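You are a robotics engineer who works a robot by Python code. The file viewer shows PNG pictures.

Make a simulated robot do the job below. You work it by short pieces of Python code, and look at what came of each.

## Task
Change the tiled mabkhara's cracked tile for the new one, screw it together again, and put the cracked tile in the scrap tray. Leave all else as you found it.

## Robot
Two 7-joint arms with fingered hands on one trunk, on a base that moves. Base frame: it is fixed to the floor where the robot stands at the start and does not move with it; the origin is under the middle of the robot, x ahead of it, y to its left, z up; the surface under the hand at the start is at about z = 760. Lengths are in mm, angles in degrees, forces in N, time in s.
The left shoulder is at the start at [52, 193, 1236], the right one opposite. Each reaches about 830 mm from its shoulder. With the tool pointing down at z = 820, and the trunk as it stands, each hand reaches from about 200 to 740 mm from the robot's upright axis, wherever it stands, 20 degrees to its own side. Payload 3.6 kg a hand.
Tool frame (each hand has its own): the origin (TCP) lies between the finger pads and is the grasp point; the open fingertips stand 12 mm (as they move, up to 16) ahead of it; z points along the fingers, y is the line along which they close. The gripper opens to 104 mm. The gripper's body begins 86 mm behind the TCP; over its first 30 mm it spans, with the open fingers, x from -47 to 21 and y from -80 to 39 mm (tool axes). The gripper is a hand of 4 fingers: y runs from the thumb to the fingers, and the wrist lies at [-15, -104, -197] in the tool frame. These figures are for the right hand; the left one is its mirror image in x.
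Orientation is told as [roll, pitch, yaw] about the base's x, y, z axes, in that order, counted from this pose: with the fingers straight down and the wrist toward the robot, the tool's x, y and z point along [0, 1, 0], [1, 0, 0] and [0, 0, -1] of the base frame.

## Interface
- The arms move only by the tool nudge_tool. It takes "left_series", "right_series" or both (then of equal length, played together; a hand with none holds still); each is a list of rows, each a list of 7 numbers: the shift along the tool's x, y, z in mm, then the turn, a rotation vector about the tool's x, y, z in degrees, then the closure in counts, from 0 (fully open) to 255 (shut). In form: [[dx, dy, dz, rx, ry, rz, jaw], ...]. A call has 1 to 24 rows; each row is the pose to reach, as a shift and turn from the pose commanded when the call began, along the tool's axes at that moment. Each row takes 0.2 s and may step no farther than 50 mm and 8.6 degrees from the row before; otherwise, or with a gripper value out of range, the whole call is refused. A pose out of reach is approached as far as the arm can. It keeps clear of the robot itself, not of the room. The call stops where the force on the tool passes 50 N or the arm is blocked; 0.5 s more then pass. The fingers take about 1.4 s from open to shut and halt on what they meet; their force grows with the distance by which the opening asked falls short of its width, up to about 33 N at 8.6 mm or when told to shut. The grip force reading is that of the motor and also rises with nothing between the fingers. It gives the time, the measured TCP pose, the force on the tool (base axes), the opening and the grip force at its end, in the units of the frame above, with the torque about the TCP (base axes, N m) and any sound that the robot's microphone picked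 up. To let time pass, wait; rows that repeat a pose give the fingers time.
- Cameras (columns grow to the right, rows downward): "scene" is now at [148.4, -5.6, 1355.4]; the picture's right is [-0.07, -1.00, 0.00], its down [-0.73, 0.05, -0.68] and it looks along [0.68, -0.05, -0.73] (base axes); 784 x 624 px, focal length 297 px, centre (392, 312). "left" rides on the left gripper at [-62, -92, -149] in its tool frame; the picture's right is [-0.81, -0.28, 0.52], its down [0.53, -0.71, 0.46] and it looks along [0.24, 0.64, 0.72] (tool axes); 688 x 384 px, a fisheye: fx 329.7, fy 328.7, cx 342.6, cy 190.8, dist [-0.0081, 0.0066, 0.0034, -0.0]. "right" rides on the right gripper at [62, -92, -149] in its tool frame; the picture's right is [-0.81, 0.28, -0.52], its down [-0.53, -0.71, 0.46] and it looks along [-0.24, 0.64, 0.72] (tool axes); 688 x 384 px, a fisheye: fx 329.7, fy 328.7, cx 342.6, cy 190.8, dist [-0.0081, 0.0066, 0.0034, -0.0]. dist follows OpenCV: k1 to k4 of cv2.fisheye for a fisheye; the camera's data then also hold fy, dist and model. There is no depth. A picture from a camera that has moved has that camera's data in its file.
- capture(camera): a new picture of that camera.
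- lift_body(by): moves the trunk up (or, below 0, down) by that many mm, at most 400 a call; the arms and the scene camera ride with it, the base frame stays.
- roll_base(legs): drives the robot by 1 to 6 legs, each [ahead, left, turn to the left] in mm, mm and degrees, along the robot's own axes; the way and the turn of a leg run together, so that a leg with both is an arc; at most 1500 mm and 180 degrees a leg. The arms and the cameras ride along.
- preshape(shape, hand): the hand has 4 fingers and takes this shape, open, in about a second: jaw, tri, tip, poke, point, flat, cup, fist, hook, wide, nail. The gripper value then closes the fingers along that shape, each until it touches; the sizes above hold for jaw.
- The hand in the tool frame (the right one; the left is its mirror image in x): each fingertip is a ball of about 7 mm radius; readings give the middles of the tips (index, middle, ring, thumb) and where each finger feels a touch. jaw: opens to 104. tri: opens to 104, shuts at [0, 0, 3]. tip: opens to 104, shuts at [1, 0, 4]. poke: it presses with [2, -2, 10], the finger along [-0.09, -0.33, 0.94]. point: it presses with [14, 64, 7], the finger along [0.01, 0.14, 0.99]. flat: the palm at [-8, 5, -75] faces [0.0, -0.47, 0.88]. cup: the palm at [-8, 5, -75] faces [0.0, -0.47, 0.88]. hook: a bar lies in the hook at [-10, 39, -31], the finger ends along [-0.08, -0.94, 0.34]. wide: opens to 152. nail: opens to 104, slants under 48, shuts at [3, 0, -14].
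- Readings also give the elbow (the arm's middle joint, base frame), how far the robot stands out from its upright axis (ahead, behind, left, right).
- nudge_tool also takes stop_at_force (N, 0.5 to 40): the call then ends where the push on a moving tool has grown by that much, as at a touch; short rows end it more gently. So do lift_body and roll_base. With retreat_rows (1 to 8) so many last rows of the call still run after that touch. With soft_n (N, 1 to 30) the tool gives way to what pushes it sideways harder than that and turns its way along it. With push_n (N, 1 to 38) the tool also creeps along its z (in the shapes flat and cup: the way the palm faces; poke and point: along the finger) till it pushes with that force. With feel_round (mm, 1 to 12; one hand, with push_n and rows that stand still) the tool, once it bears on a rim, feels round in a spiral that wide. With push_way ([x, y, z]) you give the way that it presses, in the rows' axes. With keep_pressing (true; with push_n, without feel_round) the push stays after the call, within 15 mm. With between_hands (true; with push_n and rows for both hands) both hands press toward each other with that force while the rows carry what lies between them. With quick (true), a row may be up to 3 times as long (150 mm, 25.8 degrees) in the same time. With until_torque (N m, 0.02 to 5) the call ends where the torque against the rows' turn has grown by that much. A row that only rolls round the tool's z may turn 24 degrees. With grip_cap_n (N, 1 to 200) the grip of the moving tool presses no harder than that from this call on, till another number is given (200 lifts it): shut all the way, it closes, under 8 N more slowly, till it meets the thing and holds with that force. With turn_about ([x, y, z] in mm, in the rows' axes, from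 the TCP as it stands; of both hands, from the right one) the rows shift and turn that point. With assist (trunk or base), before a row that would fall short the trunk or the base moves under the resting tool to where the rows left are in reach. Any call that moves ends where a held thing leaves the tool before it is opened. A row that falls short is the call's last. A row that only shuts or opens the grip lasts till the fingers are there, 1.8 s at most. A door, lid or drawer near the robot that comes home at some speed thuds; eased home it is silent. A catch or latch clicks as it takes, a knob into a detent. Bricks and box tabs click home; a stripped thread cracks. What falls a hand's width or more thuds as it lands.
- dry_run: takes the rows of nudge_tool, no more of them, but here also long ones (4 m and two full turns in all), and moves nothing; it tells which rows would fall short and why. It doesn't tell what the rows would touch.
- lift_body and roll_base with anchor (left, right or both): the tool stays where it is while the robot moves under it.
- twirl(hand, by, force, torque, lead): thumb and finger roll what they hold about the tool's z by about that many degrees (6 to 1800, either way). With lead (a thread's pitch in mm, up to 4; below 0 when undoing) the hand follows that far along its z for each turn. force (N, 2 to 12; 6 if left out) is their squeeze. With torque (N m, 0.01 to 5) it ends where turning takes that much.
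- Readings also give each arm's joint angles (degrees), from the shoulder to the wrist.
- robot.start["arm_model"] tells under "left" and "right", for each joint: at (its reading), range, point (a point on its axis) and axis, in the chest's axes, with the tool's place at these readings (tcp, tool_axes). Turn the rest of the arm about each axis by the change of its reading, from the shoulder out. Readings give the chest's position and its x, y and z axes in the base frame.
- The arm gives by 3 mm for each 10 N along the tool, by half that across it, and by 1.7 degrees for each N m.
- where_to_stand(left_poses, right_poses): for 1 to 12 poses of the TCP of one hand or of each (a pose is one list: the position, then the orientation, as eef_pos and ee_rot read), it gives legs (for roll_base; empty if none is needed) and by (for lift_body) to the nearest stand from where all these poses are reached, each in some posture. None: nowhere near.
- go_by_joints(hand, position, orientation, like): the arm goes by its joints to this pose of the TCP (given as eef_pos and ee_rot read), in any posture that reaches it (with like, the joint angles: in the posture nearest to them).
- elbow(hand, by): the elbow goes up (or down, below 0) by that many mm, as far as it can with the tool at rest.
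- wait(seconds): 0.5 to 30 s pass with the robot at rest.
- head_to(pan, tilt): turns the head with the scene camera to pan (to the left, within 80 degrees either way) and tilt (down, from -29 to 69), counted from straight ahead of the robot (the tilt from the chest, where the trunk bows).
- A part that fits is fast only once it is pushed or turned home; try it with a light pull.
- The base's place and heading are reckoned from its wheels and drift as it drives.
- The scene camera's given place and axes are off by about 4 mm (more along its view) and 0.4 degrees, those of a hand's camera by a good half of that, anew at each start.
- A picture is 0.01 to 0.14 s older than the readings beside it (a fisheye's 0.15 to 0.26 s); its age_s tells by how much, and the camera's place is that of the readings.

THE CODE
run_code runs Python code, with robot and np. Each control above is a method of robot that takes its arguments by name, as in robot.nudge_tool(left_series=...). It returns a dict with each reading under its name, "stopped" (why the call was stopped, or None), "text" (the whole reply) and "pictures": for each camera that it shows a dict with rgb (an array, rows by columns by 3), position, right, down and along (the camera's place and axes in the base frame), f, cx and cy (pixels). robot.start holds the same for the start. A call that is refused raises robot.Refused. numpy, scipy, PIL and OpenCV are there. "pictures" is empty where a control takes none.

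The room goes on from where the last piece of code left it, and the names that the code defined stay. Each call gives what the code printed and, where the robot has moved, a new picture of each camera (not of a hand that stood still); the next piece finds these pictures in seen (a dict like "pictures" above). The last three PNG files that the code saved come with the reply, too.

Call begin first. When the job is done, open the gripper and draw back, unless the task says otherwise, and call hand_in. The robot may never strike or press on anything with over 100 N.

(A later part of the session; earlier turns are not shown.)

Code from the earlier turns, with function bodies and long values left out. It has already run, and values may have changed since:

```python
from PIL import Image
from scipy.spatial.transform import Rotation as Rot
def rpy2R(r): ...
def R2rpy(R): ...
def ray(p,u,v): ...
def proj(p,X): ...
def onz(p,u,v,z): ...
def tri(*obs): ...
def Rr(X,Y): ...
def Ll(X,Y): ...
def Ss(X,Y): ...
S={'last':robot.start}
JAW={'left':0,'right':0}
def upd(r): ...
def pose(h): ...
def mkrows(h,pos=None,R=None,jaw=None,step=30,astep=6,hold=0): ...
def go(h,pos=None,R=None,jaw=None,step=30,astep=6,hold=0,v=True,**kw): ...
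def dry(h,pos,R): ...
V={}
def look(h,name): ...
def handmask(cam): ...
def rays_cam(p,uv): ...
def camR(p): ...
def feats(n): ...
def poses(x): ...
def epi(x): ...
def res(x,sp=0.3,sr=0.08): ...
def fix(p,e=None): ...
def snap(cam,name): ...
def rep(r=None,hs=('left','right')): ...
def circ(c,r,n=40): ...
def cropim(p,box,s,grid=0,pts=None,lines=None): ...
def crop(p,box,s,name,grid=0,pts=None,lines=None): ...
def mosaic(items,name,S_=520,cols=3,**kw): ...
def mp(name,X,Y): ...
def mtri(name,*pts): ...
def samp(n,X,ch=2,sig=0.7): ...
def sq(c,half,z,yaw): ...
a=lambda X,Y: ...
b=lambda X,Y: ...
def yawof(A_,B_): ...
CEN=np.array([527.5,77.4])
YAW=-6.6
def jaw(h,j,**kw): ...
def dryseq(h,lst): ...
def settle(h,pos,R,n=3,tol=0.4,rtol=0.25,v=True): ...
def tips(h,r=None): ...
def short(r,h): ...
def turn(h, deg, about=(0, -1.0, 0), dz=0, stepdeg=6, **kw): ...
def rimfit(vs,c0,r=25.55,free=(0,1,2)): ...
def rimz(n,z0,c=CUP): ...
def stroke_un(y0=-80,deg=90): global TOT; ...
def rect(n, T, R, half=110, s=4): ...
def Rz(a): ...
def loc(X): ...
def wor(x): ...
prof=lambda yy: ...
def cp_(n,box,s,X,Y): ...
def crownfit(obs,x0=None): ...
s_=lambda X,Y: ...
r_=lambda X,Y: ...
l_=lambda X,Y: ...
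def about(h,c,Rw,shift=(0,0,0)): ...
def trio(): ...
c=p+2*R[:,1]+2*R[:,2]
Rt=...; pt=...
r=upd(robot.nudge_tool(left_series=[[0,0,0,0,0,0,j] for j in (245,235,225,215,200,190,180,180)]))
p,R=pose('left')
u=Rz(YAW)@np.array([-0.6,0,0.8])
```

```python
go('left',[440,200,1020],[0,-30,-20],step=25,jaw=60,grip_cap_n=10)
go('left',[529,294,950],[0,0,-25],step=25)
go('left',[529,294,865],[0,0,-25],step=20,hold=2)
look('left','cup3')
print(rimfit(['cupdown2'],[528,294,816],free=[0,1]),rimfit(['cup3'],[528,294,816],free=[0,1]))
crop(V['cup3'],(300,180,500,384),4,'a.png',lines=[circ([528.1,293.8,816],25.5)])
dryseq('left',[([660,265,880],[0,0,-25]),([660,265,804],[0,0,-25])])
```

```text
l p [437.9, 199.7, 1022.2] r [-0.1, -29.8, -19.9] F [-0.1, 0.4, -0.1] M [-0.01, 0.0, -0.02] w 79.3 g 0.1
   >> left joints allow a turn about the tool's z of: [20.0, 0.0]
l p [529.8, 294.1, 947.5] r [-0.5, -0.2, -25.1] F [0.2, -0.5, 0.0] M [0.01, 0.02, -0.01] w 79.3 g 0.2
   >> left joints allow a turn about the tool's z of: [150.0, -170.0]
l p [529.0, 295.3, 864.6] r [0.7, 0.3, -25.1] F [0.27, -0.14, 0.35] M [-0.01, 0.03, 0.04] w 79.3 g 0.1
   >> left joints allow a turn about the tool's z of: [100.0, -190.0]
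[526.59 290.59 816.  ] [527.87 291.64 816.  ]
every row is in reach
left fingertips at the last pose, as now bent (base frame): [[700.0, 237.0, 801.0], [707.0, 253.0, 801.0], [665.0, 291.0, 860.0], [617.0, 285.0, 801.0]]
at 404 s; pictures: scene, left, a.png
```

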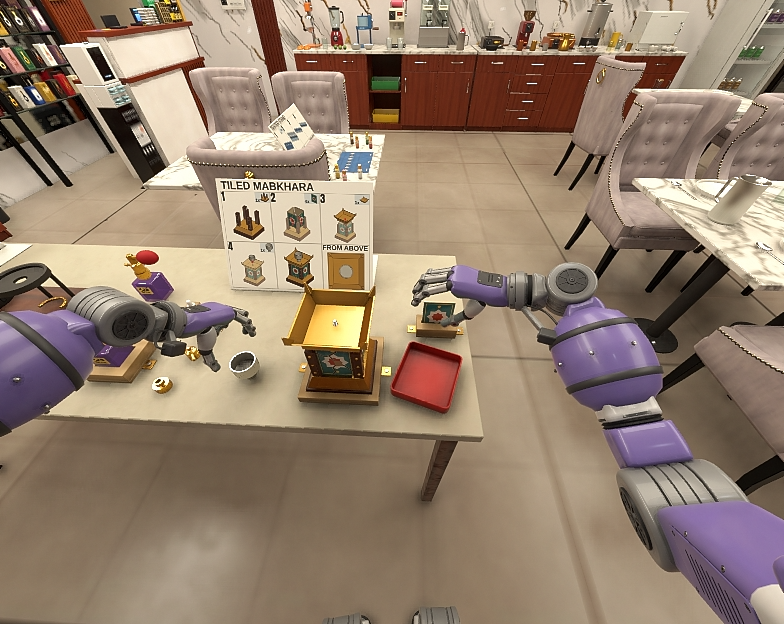

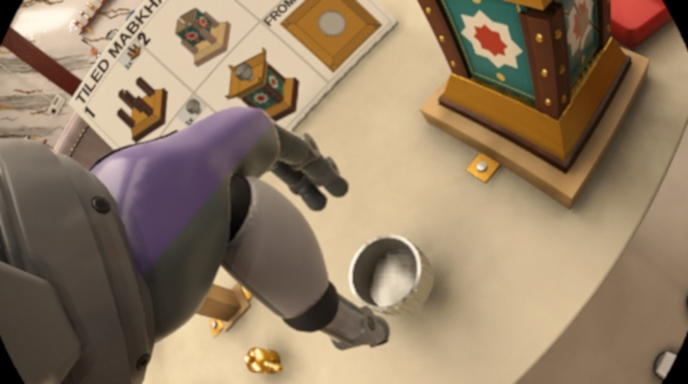

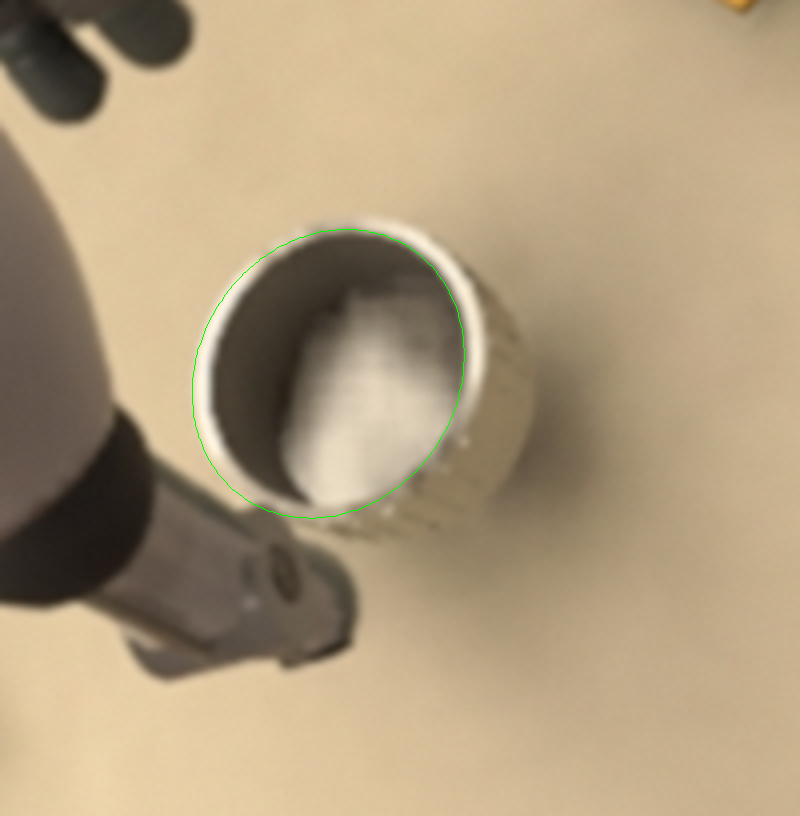

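```python
go('left',[528.5,291.3,805],[0,0,-25],step=8,hold=2,stop_at_force=3)
settle('left',[528.5,291.3,805],[0,0,-25],n=2,tol=0.8,rtol=0.4)
r=upd(robot.nudge_tool(left_series=[[0,0,0,0,0,0,j] for j in (85,105,118,128,136,144,152,255,255,255)],grip_cap_n=10)); JAW['left']=255; rep(r,'left')
snap('left','cup4'); p,R=pose('left'); CUPG=(p,R)
go('left',p+[0,0,30],R,step=6,hold=1)
snap('left','cup5')
Image.fromarray(np.hstack([np.array(cropim(V[n],(280,180,430,340),3)) for n in ('cup_off','cup4','cup5')])).save('a.png')
```

```text
l p [528.7, 290.6, 805.9] r [-0.4, -0.1, -24.8] F [-0.19, -0.02, 0.0] M [-0.02, 0.03, 0.02] w 79.3 g 0.0
   >> left joints allow a turn about the tool's z of: [80.0, -170.0]
l p [528.2, 291.9, 805.6] r [-0.3, 0.0, -25.3] F [-0.22, 0.06, -0.19] M [0.0, -0.01, 0.0] w 79.3 g 0.0
   >> left joints allow a turn about the tool's z of: [80.0, -170.0]
l p [528.2, 291.7, 805.6] r [-0.4, 0.0, -25.3] F [0.06, 0.0, -0.31] M [-0.01, 0.0, -0.01] w 46.5 g 10.5
   >> left_touch: [[-7.9, 26.5, 3.7], [8.6, 27.3, 3.3], -, [0.5, -24.2, 2.8]]
   >> left joints allow a turn about the tool's z of: [80.0, -170.0]
l p [529.7, 291.9, 837.8] r [-0.3, 0.0, -25.3] F [-0.4, -0.7, -0.2] M [0.05, -0.01, 0.02] w 46.5 g 10.3
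   >> left_touch: [[-6.7, 26.7, 3.6], [8.1, 26.8, 3.9], -, [-0.5, -24.2, 3.8]]
   >> left joints allow a turn about the tool's z of: [90.0, -180.0]
at 413 s; pictures: scene, left, a.png
```

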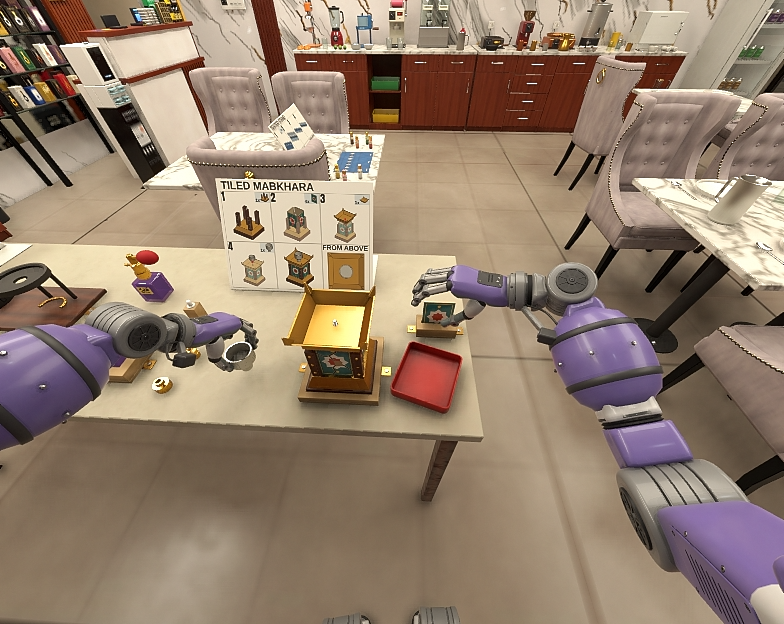

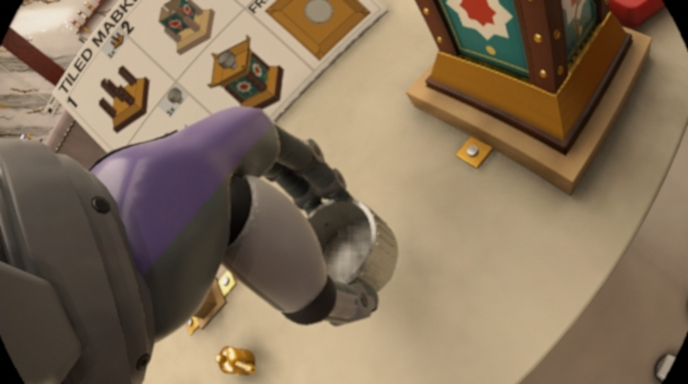

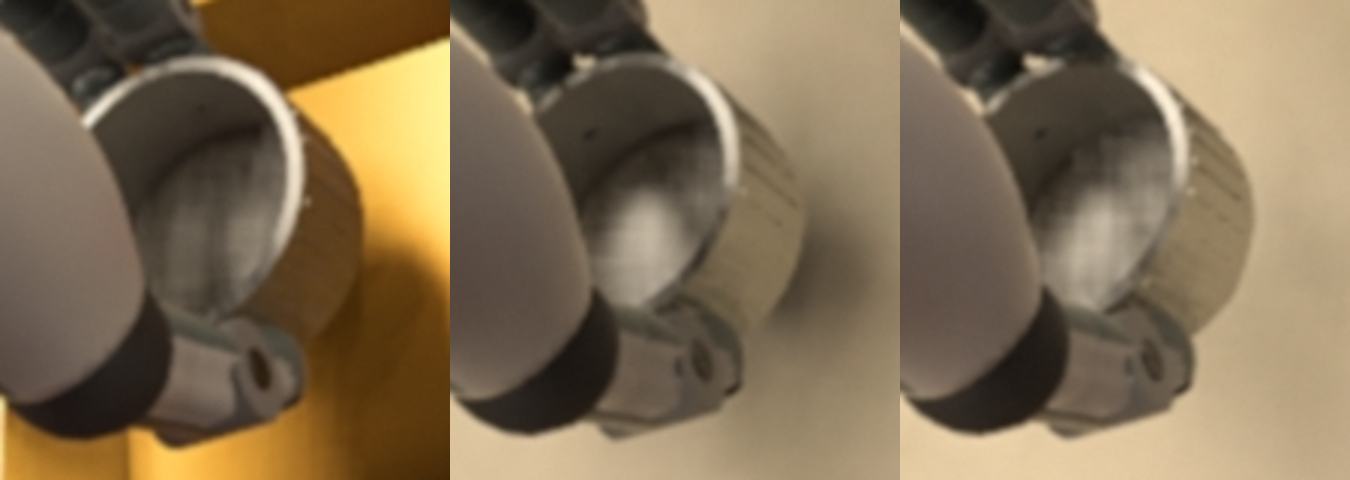

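```python
R=CUPG[1]
go('left',[662,265,835],R,step=15,hold=1)
go('left',[662,265,812],R,step=5,hold=2,stop_at_force=3)
r=upd(robot.nudge_tool(left_series=[[0,0,0.8*(i+1),0,0,0,255] for i in range(14)],stop_at_force=1.8)); short(r,'left')
r=upd(robot.wait(seconds=0.8)); short(r,'left')
if r['left_mean force'][2]>-0.3 and abs(r['left_eef_pos'][2]-805.5)<3:
    CUPDOWN=pose('left')
    r=upd(robot.nudge_tool(left_series=[[0,0,0,0,0,0,j] for j in (160,150,145,140,135,130,125,120,110,100,85,70,60,60)])); JAW['left']=60; short(r,'left')
    p,R=pose('left')
    go('left',p+[0,0,60],R,step=10,hold=1,stop_at_force=3)
    look('left','cupdown3'); print(rimfit(['cupdown3'],[662,265,816],free=[0,1]))
```

```text
l p [660.8, 264.0, 833.4] r [-0.4, 0.0, -25.3] F [-0.4, 0.0, -1.1] M [0.03, 0.0, -0.02] w 46.5 g 10.1
   >> left_touch: [[-7.2, 26.3, 4.2], [8.7, 26.4, 4.0], -, [0.3, -25.5, 3.3]]
   >> left joints allow a turn about the tool's z of: [10.0, -90.0]
l p [663.4, 266.8, 812.4] r [-0.4, 0.0, -25.3] F [0.14, 0.25, -0.79] M [-0.01, 0.0, -0.03] w 46.4 g 10.0
   >> left_touch: [[-7.7, 26.5, 4.3], [8.0, 27.2, 4.0], -, [-0.9, -25.3, 3.1]]
   >> left joints allow a turn about the tool's z of: [0.0, 0.0]
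420.3 p [663.0, 266.1, 804.3] r [-0.3, 0.0, -25.3] F [0.5, -1.2, 0.3] M [-0.01, 0.03, -0.03] w 46.4 g 9.4 stopped in row 11 (left hand): the force on the tool changed by as much as was asked; the commanded pose now lies on the row's line, as far along as the tool got ["left joints allow a turn about the tool's z of: [0.0, 0.0]", "stopped in row 11 (left hand): the force on the tool changed by as much as was asked; the commanded pose now lies on the row's line, as far along as the tool got"]
421.1 p [663.0, 266.2, 804.3] r [-0.3, 0.0, -25.3] F [0.04, -0.15, 0.3] M [0.01, 0.0, 0.01] w 46.4 g 9.5  []
424.9 p [663.0, 266.2, 804.3] r [-0.3, 0.0, -25.3] F [-0.03, 0.01, 0.1] M [0.01, -0.01, 0.01] w 80.4 g 0.0  ["left joints allow a turn about the tool's z of: [0.0, 0.0]"]
l p [661.8, 266.8, 864.3] r [-0.3, 0.0, -25.3] F [-0.3, 0.6, 0.5] M [-0.02, 0.01, -0.01] w 80.3 g 0.0
   >> left joints allow a turn about the tool's z of: [20.0, -100.0]
[663.68 263.61 816.  ]
at 428 s; pictures: scene, left
```

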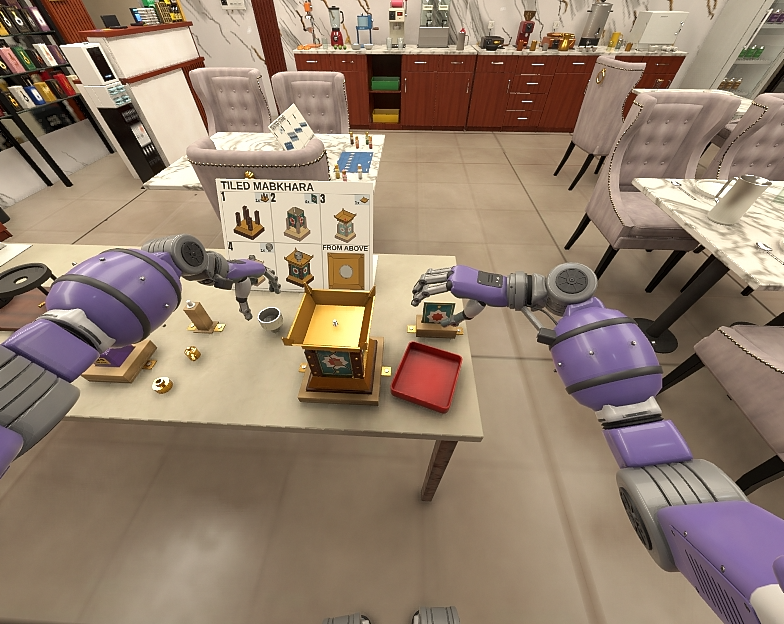

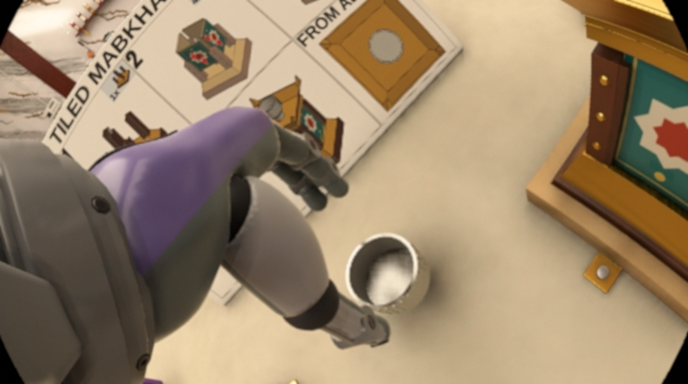

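```python
go('left',[600,280,960],[0,0,-25],step=25)
go('left',[480,250,1000],[0,-25,-15],step=25)
Rg=rpy2R([0,-50,YAW]); Pg=wor([-57.2,0,928.3])-2.5*Rg[:,2]-1*Rg[:,1]; u=Rz(YAW)@np.array([-0.66,0,0.75]); print(Pg)
go('left',Pg+45*u+[0,0,35],Rg,step=25,jaw=185,grip_cap_n=10)
go('left',Pg+40*u,Rg,step=10,hold=2)
dryseq('left',[(Pg,Rg),(Pg+[0,0,10],[0,-68,YAW]),(Pg+[0,0,70],[0,-68,YAW]),([465,190,1000],[0,-68,YAW]),([460,305,1000],[0,-68,YAW]),([460,305,830],[0,-68,YAW]),([460,305,780],[0,-45,YAW])])
print(S['last']['left_joint angles'],S['last']['left_elbow'])
```

```text
l p [600.9, 279.7, 960.0] r [0.1, -0.3, -25.2] F [-1.3, 0.4, 0.4] M [0.0, 0.01, -0.02] w 80.3 g 0.1
   >> left joints allow a turn about the tool's z of: [60.0, -150.0]
l p [479.7, 250.0, 999.0] r [0.2, -25.2, -14.8] F [1.0, 0.5, 0.1] M [0.0, -0.01, 0.01] w 80.3 g 0.1
   >> left joints allow a turn about the tool's z of: [10.0, -80.0]
[468.13813088  84.2684026  929.14092458]
l p [436.4, 87.0, 1000.4] r [-0.1, -49.6, -6.8] F [-0.2, 0.1, 0.5] M [-0.02, 0.01, -0.03] w 27.1 g 0.1
   >> left joints allow a turn about the tool's z of: [310.0, -100.0]
l p [444.0, 86.7, 958.5] r [0.0, -50.1, -6.3] F [0.58, -0.17, -0.45] M [-0.01, 0.0, -0.02] w 27.1 g 0.0
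   >> left joints allow a turn about the tool's z of: [300.0, -90.0]
every row is in reach
left fingertips at the last pose, as now bent (base frame): [[477.0, 295.0, 792.0], [479.0, 312.0, 792.0], [420.0, 335.0, 813.0], [447.0, 307.0, 760.0]]
[29.7, 43.0, -57.9, 131.6, -54.0, -61.5, 81.0] [103.2, 386.3, 996.0]
at 435 s; pictures: scene, left
```

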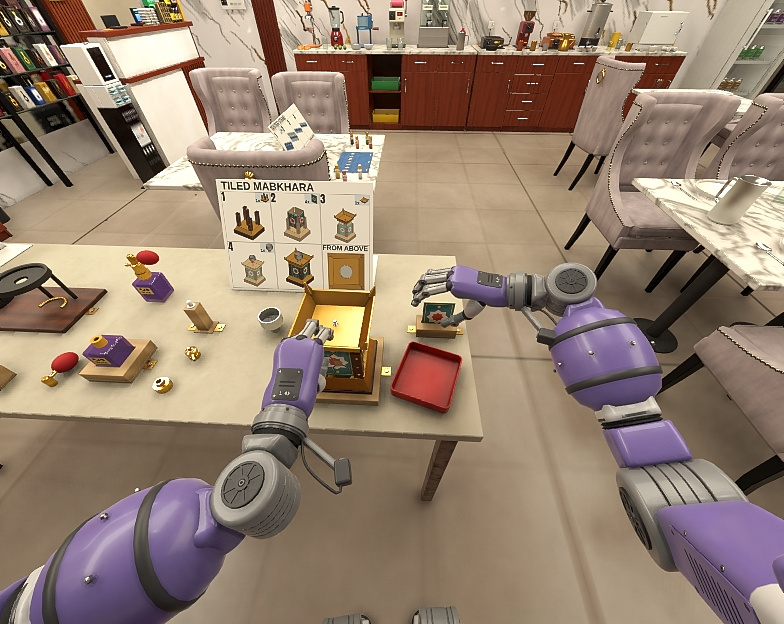

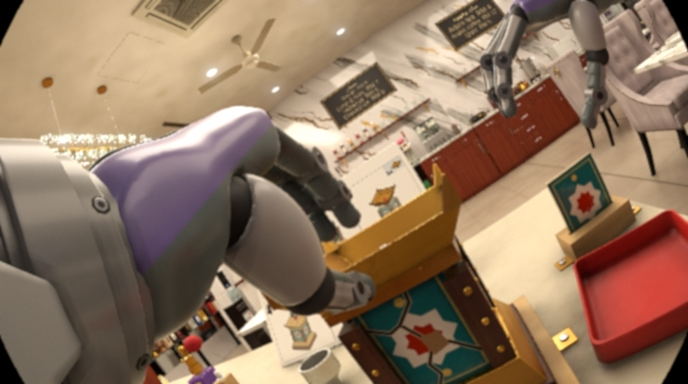

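```python
go('right',[492,-110,965],[0,-38,70],hold=2)
go('left',Pg,Rg,step=5,hold=2,stop_at_force=3)
settle('left',Pg,Rg,n=2,tol=0.8,rtol=0.4)
r=upd(robot.nudge_tool(left_series=[[0,0,0,0,0,0,j] for j in (200,215,225,235,245,255,255,255,255)],grip_cap_n=10)); JAW['left']=255
rep(r,'left'); print(r['left_fingertips']); print([loc(t).round(1) for t in tips('left')])
def trio():
    c=wor([0,0,925]); q=proj(V['re'],c).astype(int)
    crop(V['re'],(q[0]-120,q[1]-115,q[0]+100,q[1]+85),4.5,'a.png',lines=[sq(CEN,53,908.5,YAW)[1:3]])
    crop(V['se'],(250,260,420,420),5,'b.png',pts=[wor([0,0,933.5])])
    crop(V['le'],(220,100,520,384),3,'c.png')
def shots(): look('right','re'); snap('scene','se'); snap('left','le'); trio()
shots()
```

```text
r p [491.4, -107.9, 966.8] r [0.0, -37.5, 69.9] F [-0.25, 0.31, 0.13] M [-0.02, 0.01, -0.01] w 58.7 g 0.1
   >> right joints allow a turn about the tool's z of: [140.0, -140.0]
l p [468.2, 84.1, 927.9] r [-0.1, -50.1, -6.3] F [0.18, 0.27, -0.36] M [-0.01, 0.02, 0.03] w 27.1 g 0.0
   >> left joints allow a turn about the tool's z of: [310.0, -110.0]
l p [468.9, 85.4, 929.6] r [-0.1, -49.6, -6.3] F [-0.41, 0.09, -0.21] M [0.0, -0.01, -0.03] w 27.1 g 0.1
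   >> left joints allow a turn about the tool's z of: [310.0, -110.0]
l p [469.0, 85.3, 929.6] r [-0.1, -49.6, -6.3] F [0.07, -0.01, -0.03] M [0.03, -0.01, -0.02] w 5.7 g 10.2
   >> left_touch: [[-8.3, 3.4, 2.1], [9.4, 3.7, 1.9], -, [0.0, 1.4, 2.0]]
   >> left joints allow a turn about the tool's z of: [310.0, -110.0]
[[-7.6, 9.4, 2.8], [8.7, 8.7, 2.9], [24.2, -5.6, -66.1], [-0.5, -5.0, 1.0]]
[array([-50.8,  -6.4, 935. ]), array([-51.2,   9.9, 934.3]), array([-113.1,   25.2,  968.1]), array([-6.150e+01,  6.000e-01,  9.251e+02])]
at 444 s; pictures: scene, right, left, a.png, b.png, c.png
```

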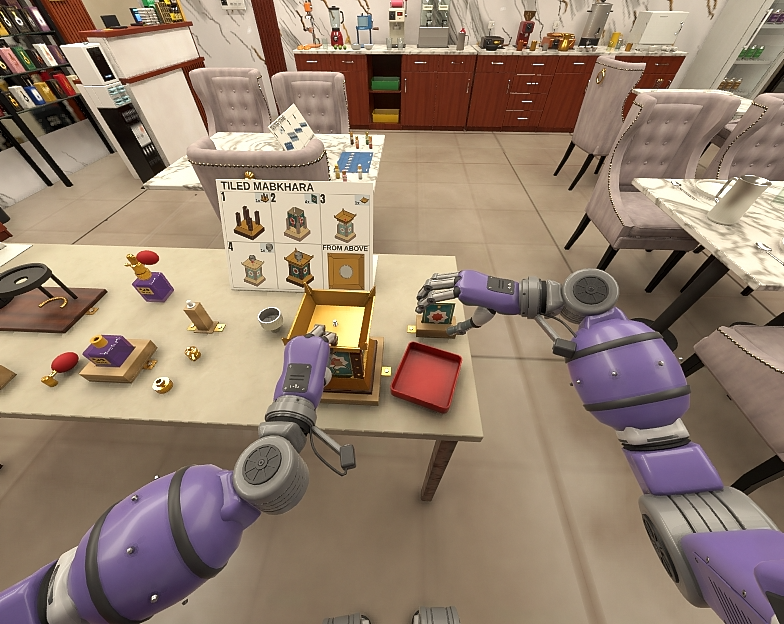

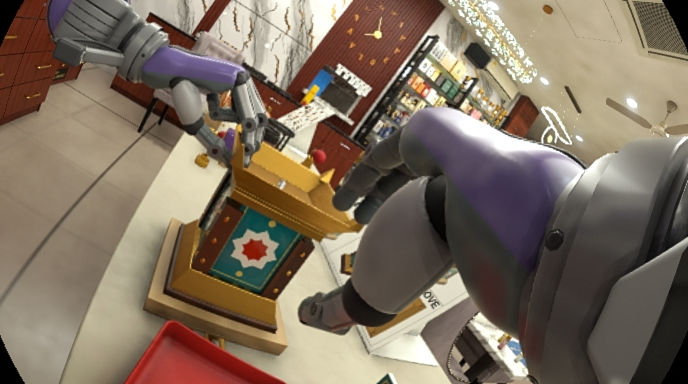

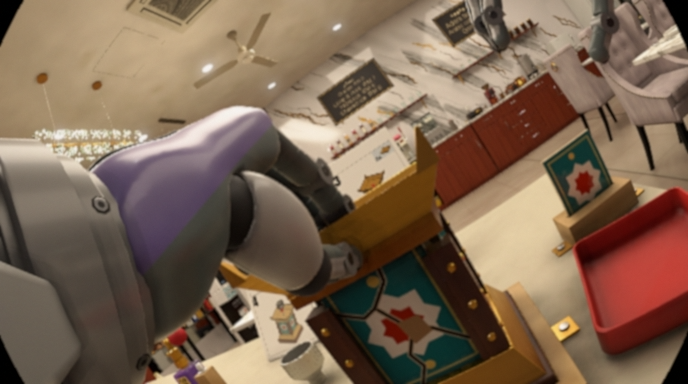

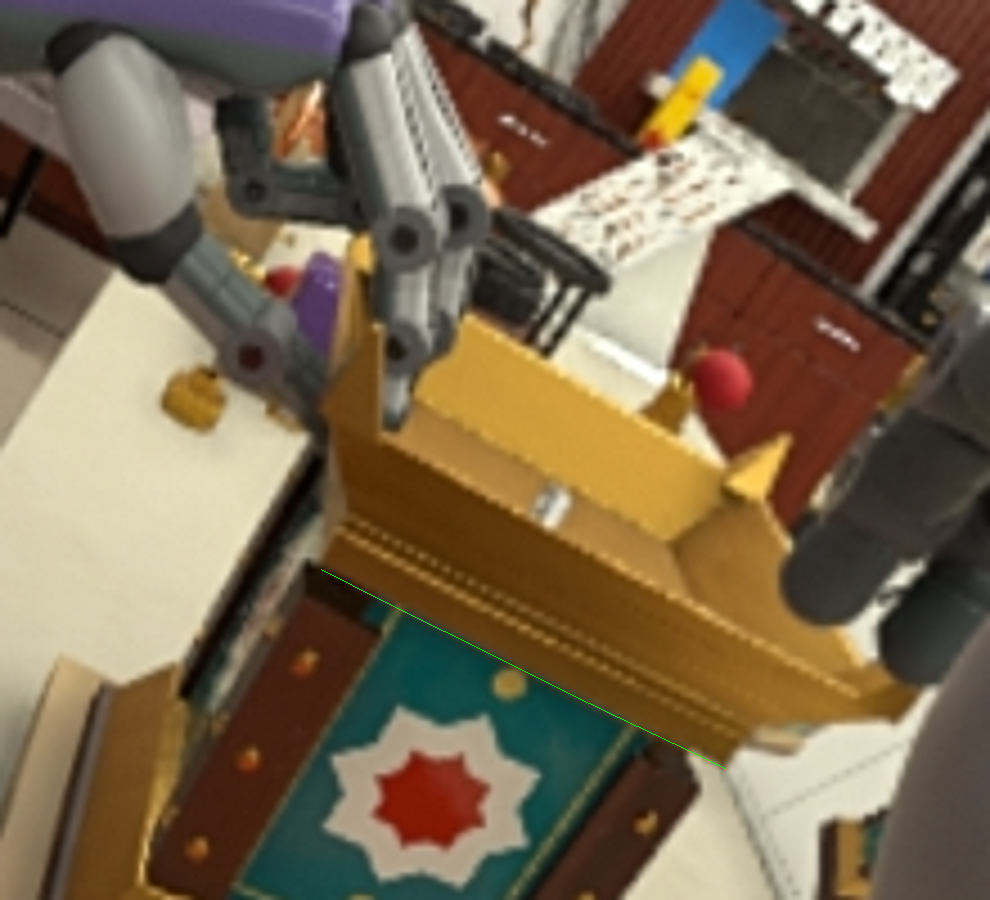

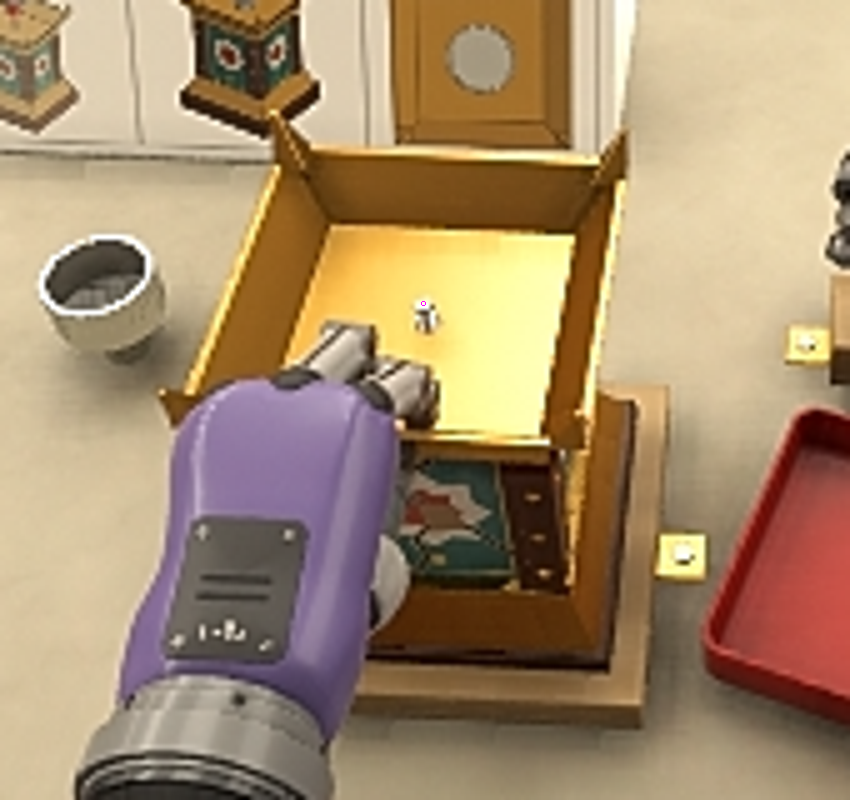

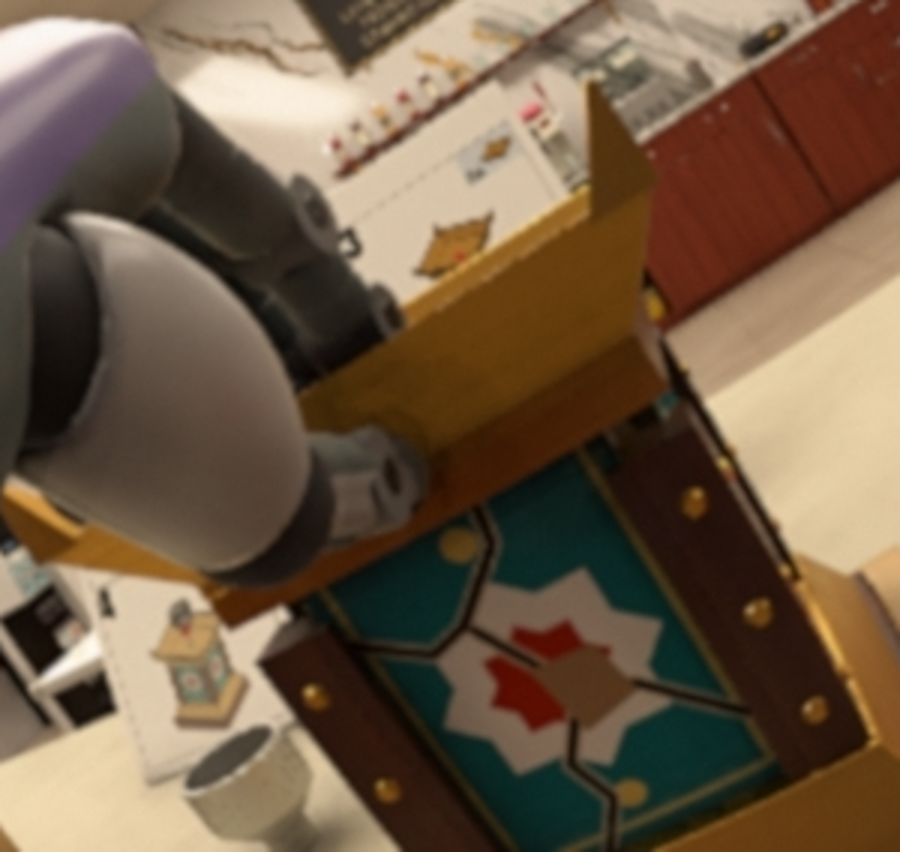

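```python
p,R=pose('left'); CRG=(p,R)
go('left',p+[0,0,4],R,step=1,hold=2,stop_at_force=5)
ims=[]
for k in range(6):
    r=upd(robot.nudge_tool(left_series=[[0,0,0,-1*(i+1),0,0,255] for i in range(4)]+[[0,0,0,-4,0,0,255]]*5,turn_about=[0,2,2],stop_at_force=5)); short(r,'left'); print('   ',r['left_fingertips'],r.get('left_touch'))
    snap('right','c5_%d'%k); ims.append(np.array(cropim(V['c5_%d'%k],(170,90,380,280),2.4,lines=[sq(CEN,53,908.5,YAW)[1:3]])))
    if r['stopped'] or r['left_mean force'][2]<-1.9: break
while len(ims)<6: ims.append(ims[-1]*0)
Image.fromarray(np.vstack([np.hstack(ims[:3]),np.hstack(ims[3:])])).save('a.png')
```

```text
l p [468.6, 85.9, 932.4] r [-0.1, -49.6, -6.3] F [0.19, -0.17, -0.65] M [-0.01, 0.02, 0.0] w 5.4 g 10.1
   >> left_touch: [[-7.7, 3.4, 2.8], [9.5, 3.9, 2.2], -, [-0.1, 1.1, 3.0]]
   >> left joints allow a turn about the tool's z of: [310.0, -110.0]
447.1 p [468.6, 83.9, 934.1] r [0.4, -53.9, -6.6] F [0.01, -0.02, -1.07] M [-0.01, 0.01, -0.04] w 5.3 g 10.1  ["left joints allow a turn about the tool's z of: [300.0, -110.0]"]
    [[-7.6, 9.4, 2.8], [8.7, 8.7, 2.9], [25.0, -3.8, -66.0], [0.3, -5.2, 1.4]] [[-8.1, 4.0, 1.5], [9.3, 3.0, 0.9], None, [0.9, 1.9, 2.7]]
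449.1 p [467.0, 86.0, 932.7] r [0.1, -57.4, -6.6] F [0.12, -0.18, -1.04] M [0.01, 0.02, 0.0] w 5.2 g 10.3  ["left joints allow a turn about the tool's z of: [290.0, -100.0]"]
    [[-8.1, 9.1, 2.5], [8.7, 8.7, 2.9], [25.0, -3.8, -66.0], [0.3, -5.2, 1.4]] [[-7.5, 4.0, 0.9], [8.8, 4.9, 1.3], None, [-0.3, 0.1, 3.0]]
451.1 p [467.5, 86.2, 932.2] r [0.3, -61.6, -6.7] F [0.17, 0.19, -1.25] M [0.0, 0.01, -0.03] w 5.1 g 9.2  ["left joints allow a turn about the tool's z of: [280.0, -100.0]"]
    [[-7.6, 9.3, 3.0], [8.7, 8.7, 2.9], [25.0, -3.8, -66.0], [0.3, -5.2, 1.4]] [[-8.1, 3.4, 1.0], [9.3, 4.2, 0.8], None, [0.8, -0.1, 5.1]]
453.1 p [468.2, 85.9, 932.9] r [0.8, -65.5, -7.1] F [0.27, 0.41, -2.23] M [-0.03, 0.11, -0.01] w 5.1 g 9.4  ["left joints allow a turn about the tool's z of: [280.0, -110.0]"]
    [[-7.6, 9.3, 3.0], [8.7, 8.7, 2.9], [25.0, -3.8, -66.0], [0.3, -5.2, 1.4]] [[-7.3, 4.2, 0.6], [9.1, 5.4, 0.9], None, [0.0, 0.6, 4.7]]
at 453 s; pictures: scene, left, a.png
```

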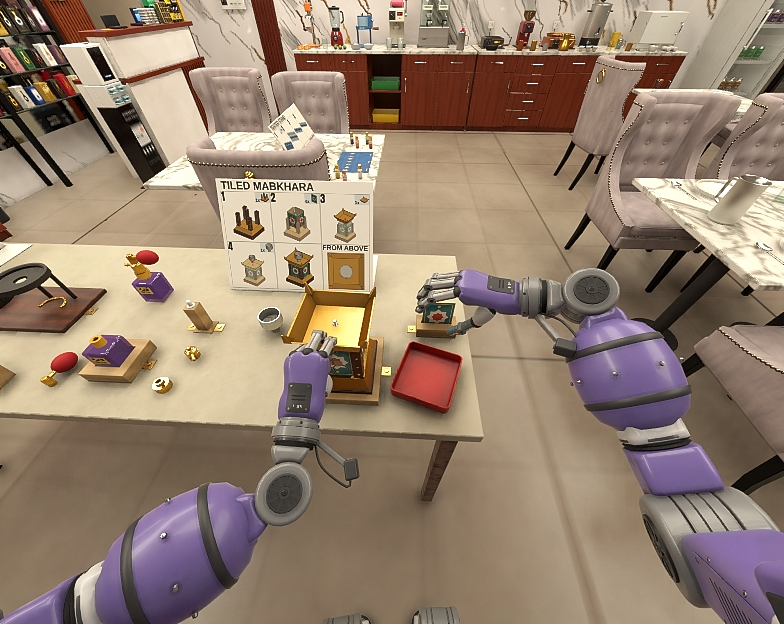

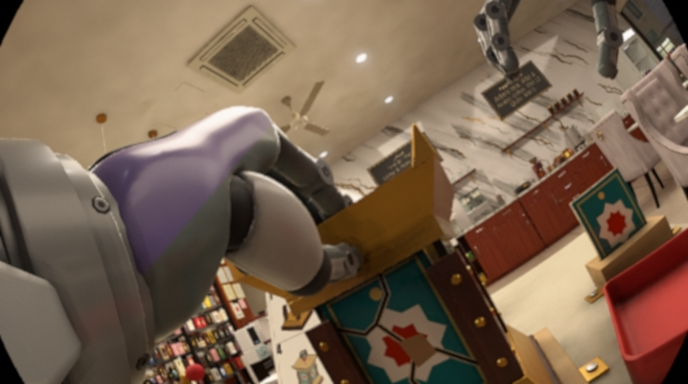

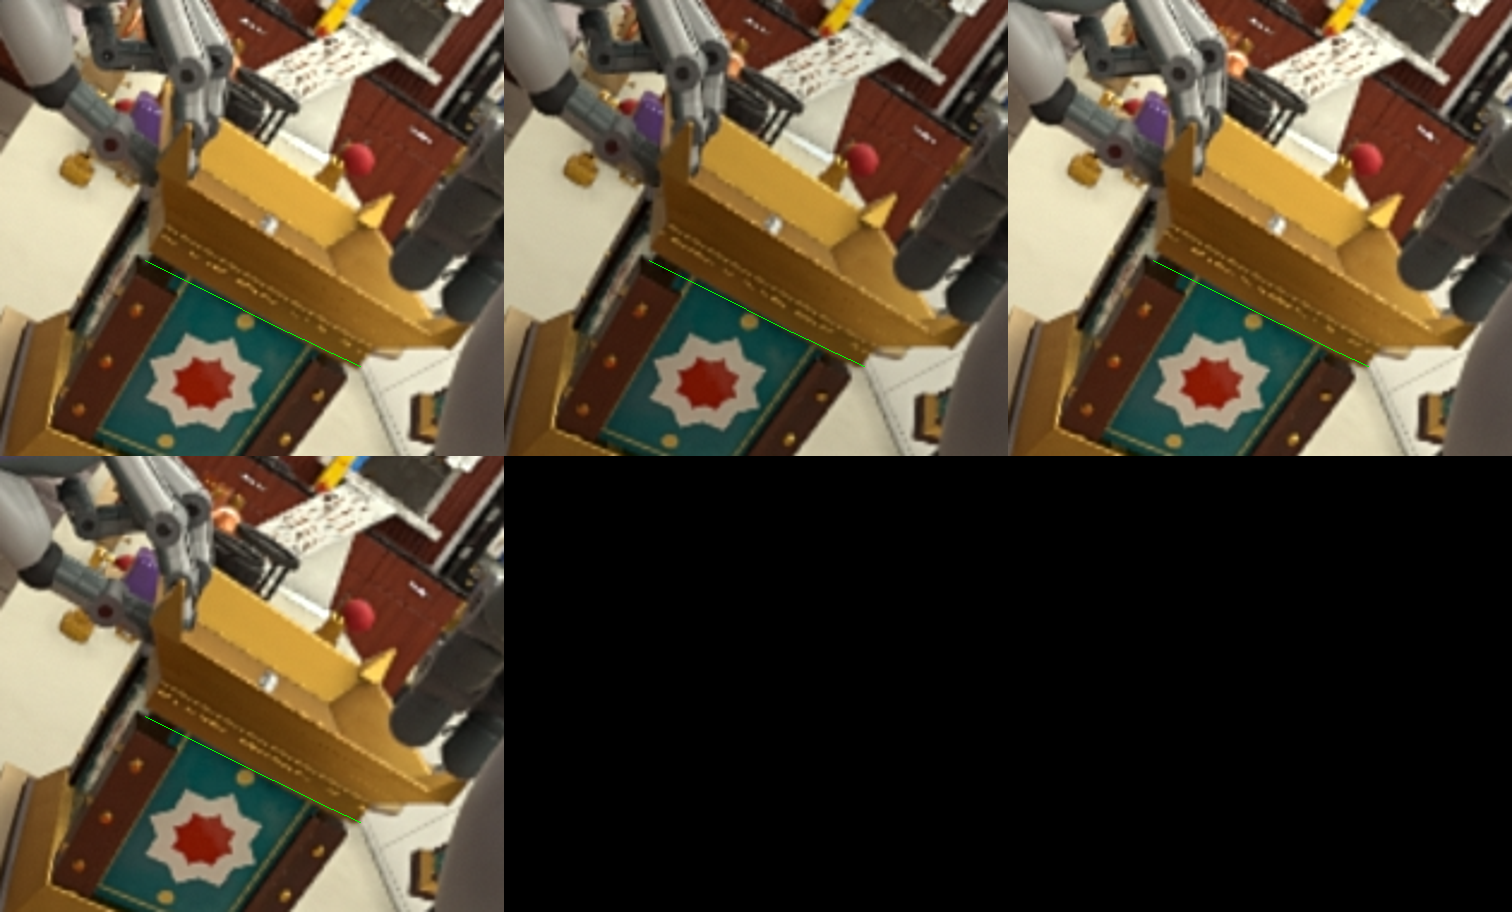

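```python
r=upd(robot.nudge_tool(left_series=[[0,0,0,-1,0,0,255],[0,0,0,-2,0,0,255]]+[[0,0,0,-2,0,0,255]]*2,turn_about=[0,2,2])); short(r,'left')
p,R=pose('left'); CRG2=(p,R); snap('left','lc5')
r=go('left',p+[0,0,8],R,step=1.5,hold=2,stop_at_force=4); snap('right','c6')
ims=[np.array(cropim(V['c6'],(170,70,380,260),2.4,lines=[sq(CEN,53,908.5,YAW)[1:3]]))]
if not r['stopped']:
    r=go('left',p+[0,0,19],R,step=1.5,hold=2,stop_at_force=4)
for k in range(5):
    r=upd(robot.wait(seconds=0.7)); print(r['clock'],r['left_mean force'],r['left_moment'],r['left_fingertips'],r['left_finger_force'])
    snap('right','c7_%d'%k); ims.append(np.array(cropim(V['c7_%d'%k],(170,70,380,260),2.4,lines=[sq(CEN,53,908.5,YAW)[1:3]])))
Image.fromarray(np.vstack([np.hstack(ims[:3]),np.hstack(ims[3:])])).save('a.png')
```

```text
454.1 p [467.6, 84.6, 931.4] r [0.6, -67.5, -6.9] F [-0.27, 0.11, -2.17] M [0.02, 0.15, 0.01] w 5.4 g 10.4  ["left joints allow a turn about the tool's z of: [270.0, -110.0]"]
l p [468.6, 85.5, 939.3] r [0.5, -67.5, -6.9] F [-0.01, 0.35, -2.29] M [0.0, 0.16, -0.01] w 5.4 g 10.2
   >> left_touch: [[-6.7, 4.4, 0.2], [8.3, 5.2, 0.2], -, [-0.8, -2.3, 5.9]]
   >> left joints allow a turn about the tool's z of: [270.0, -110.0]
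l p [466.6, 84.7, 950.3] r [0.6, -67.8, -6.9] F [-0.01, 0.06, -2.03] M [0.04, 0.12, -0.02] w 4.3 g 10.5
   >> left_touch: [[-10.0, 12.0, -12.7], [9.9, 4.9, 0.8], -, [-1.3, -2.0, 5.7]]
   >> left joints allow a turn about the tool's z of: [280.0, -110.0]
458.7 [-0.13, 0.0, -2.68] [-0.02, 0.13, 0.0] [[-8.9, 8.2, 3.3], [9.0, 8.7, 4.6], [25.0, -3.8, -66.0], [-0.1, -5.9, 1.3]] 10.1
459.4 [0.12, 0.0, -2.08] [0.04, 0.13, 0.05] [[-8.9, 8.2, 3.3], [9.0, 8.7, 4.6], [25.0, -3.8, -66.0], [-0.1, -5.9, 1.3]] 10.6
460.1 [0.07, -0.01, -2.2] [0.03, 0.17, 0.0] [[-8.9, 8.2, 3.3], [9.0, 8.7, 4.6], [25.0, -3.8, -66.0], [-0.1, -5.9, 1.3]] 9.7
460.8 [0.05, -0.19, -2.18] [0.02, 0.14, -0.01] [[-8.9, 8.2, 3.3], [9.0, 8.7, 4.6], [25.0, -3.8, -66.0], [-0.1, -5.9, 1.3]] 9.7
461.5 [0.03, -0.2, -2.14] [0.02, 0.14, -0.02] [[-8.9, 8.2, 3.3], [9.0, 8.7, 4.6], [25.0, -3.8, -66.0], [-0.1, -5.9, 1.3]] 10.2
at 462 s; pictures: scene, left, a.png
```

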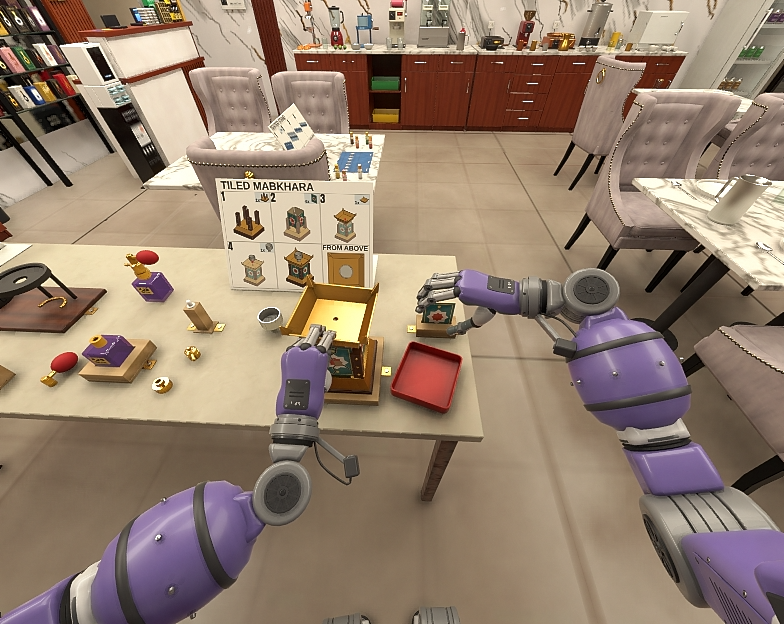

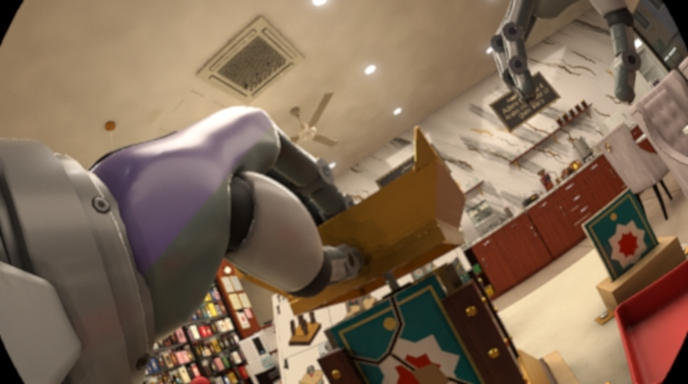

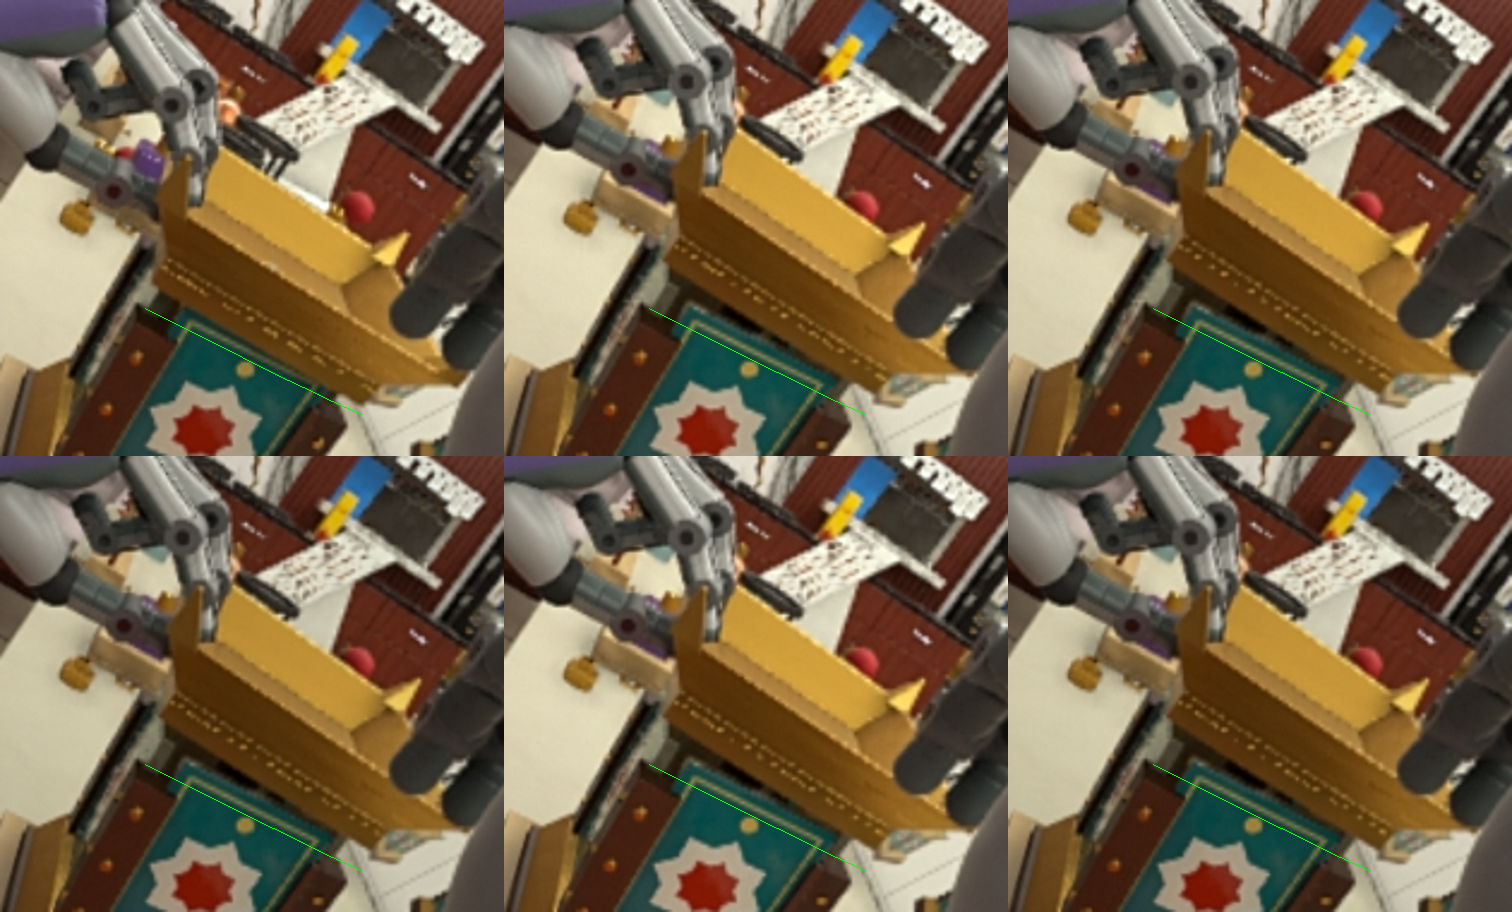

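```python
snap('left','k0')
p,R=CRG2
r=go('left',p+[0,0,50],R,step=4,hold=2,stop_at_force=4)
snap('left','k1')
r=upd(robot.wait(seconds=4)); print(r['clock'],r['left_mean force'],r['left_moment'],r['left_fingertips'],r['left_touch'],r['left_finger_force'])
snap('left','k2'); snap('right','rk2')
Image.fromarray(np.hstack([np.array(cropim(V[n],(260,100,500,340),2.2)) for n in ('k0','k1','k2')])).save('a.png')
crop(V['rk2'],(170,70,380,290),4.5,'b.png')
```

```text
l p [466.7, 84.3, 982.4] r [0.6, -67.4, -7.0] F [0.13, 0.38, -2.64] M [-0.02, 0.11, 0.01] w 4.6 g 10.0
   >> left_touch: [[-9.7, 11.8, -12.9], [9.1, 4.9, 1.3], -, [-1.9, -2.7, 6.1]]
   >> left joints allow a turn about the tool's z of: [280.0, -100.0]
467.8 [0.08, -0.07, -2.29] [-0.01, 0.14, 0.01] [[-7.9, 9.0, 3.3], [9.1, 9.0, 3.3], [25.0, -3.8, -66.0], [-2.2, -6.0, 2.2]] [[-9.4, 12.9, -13.1], [9.1, 4.4, -0.3], None, [-0.7, -1.1, 5.6]] 9.7
at 468 s; pictures: scene, left, a.png, b.png
```

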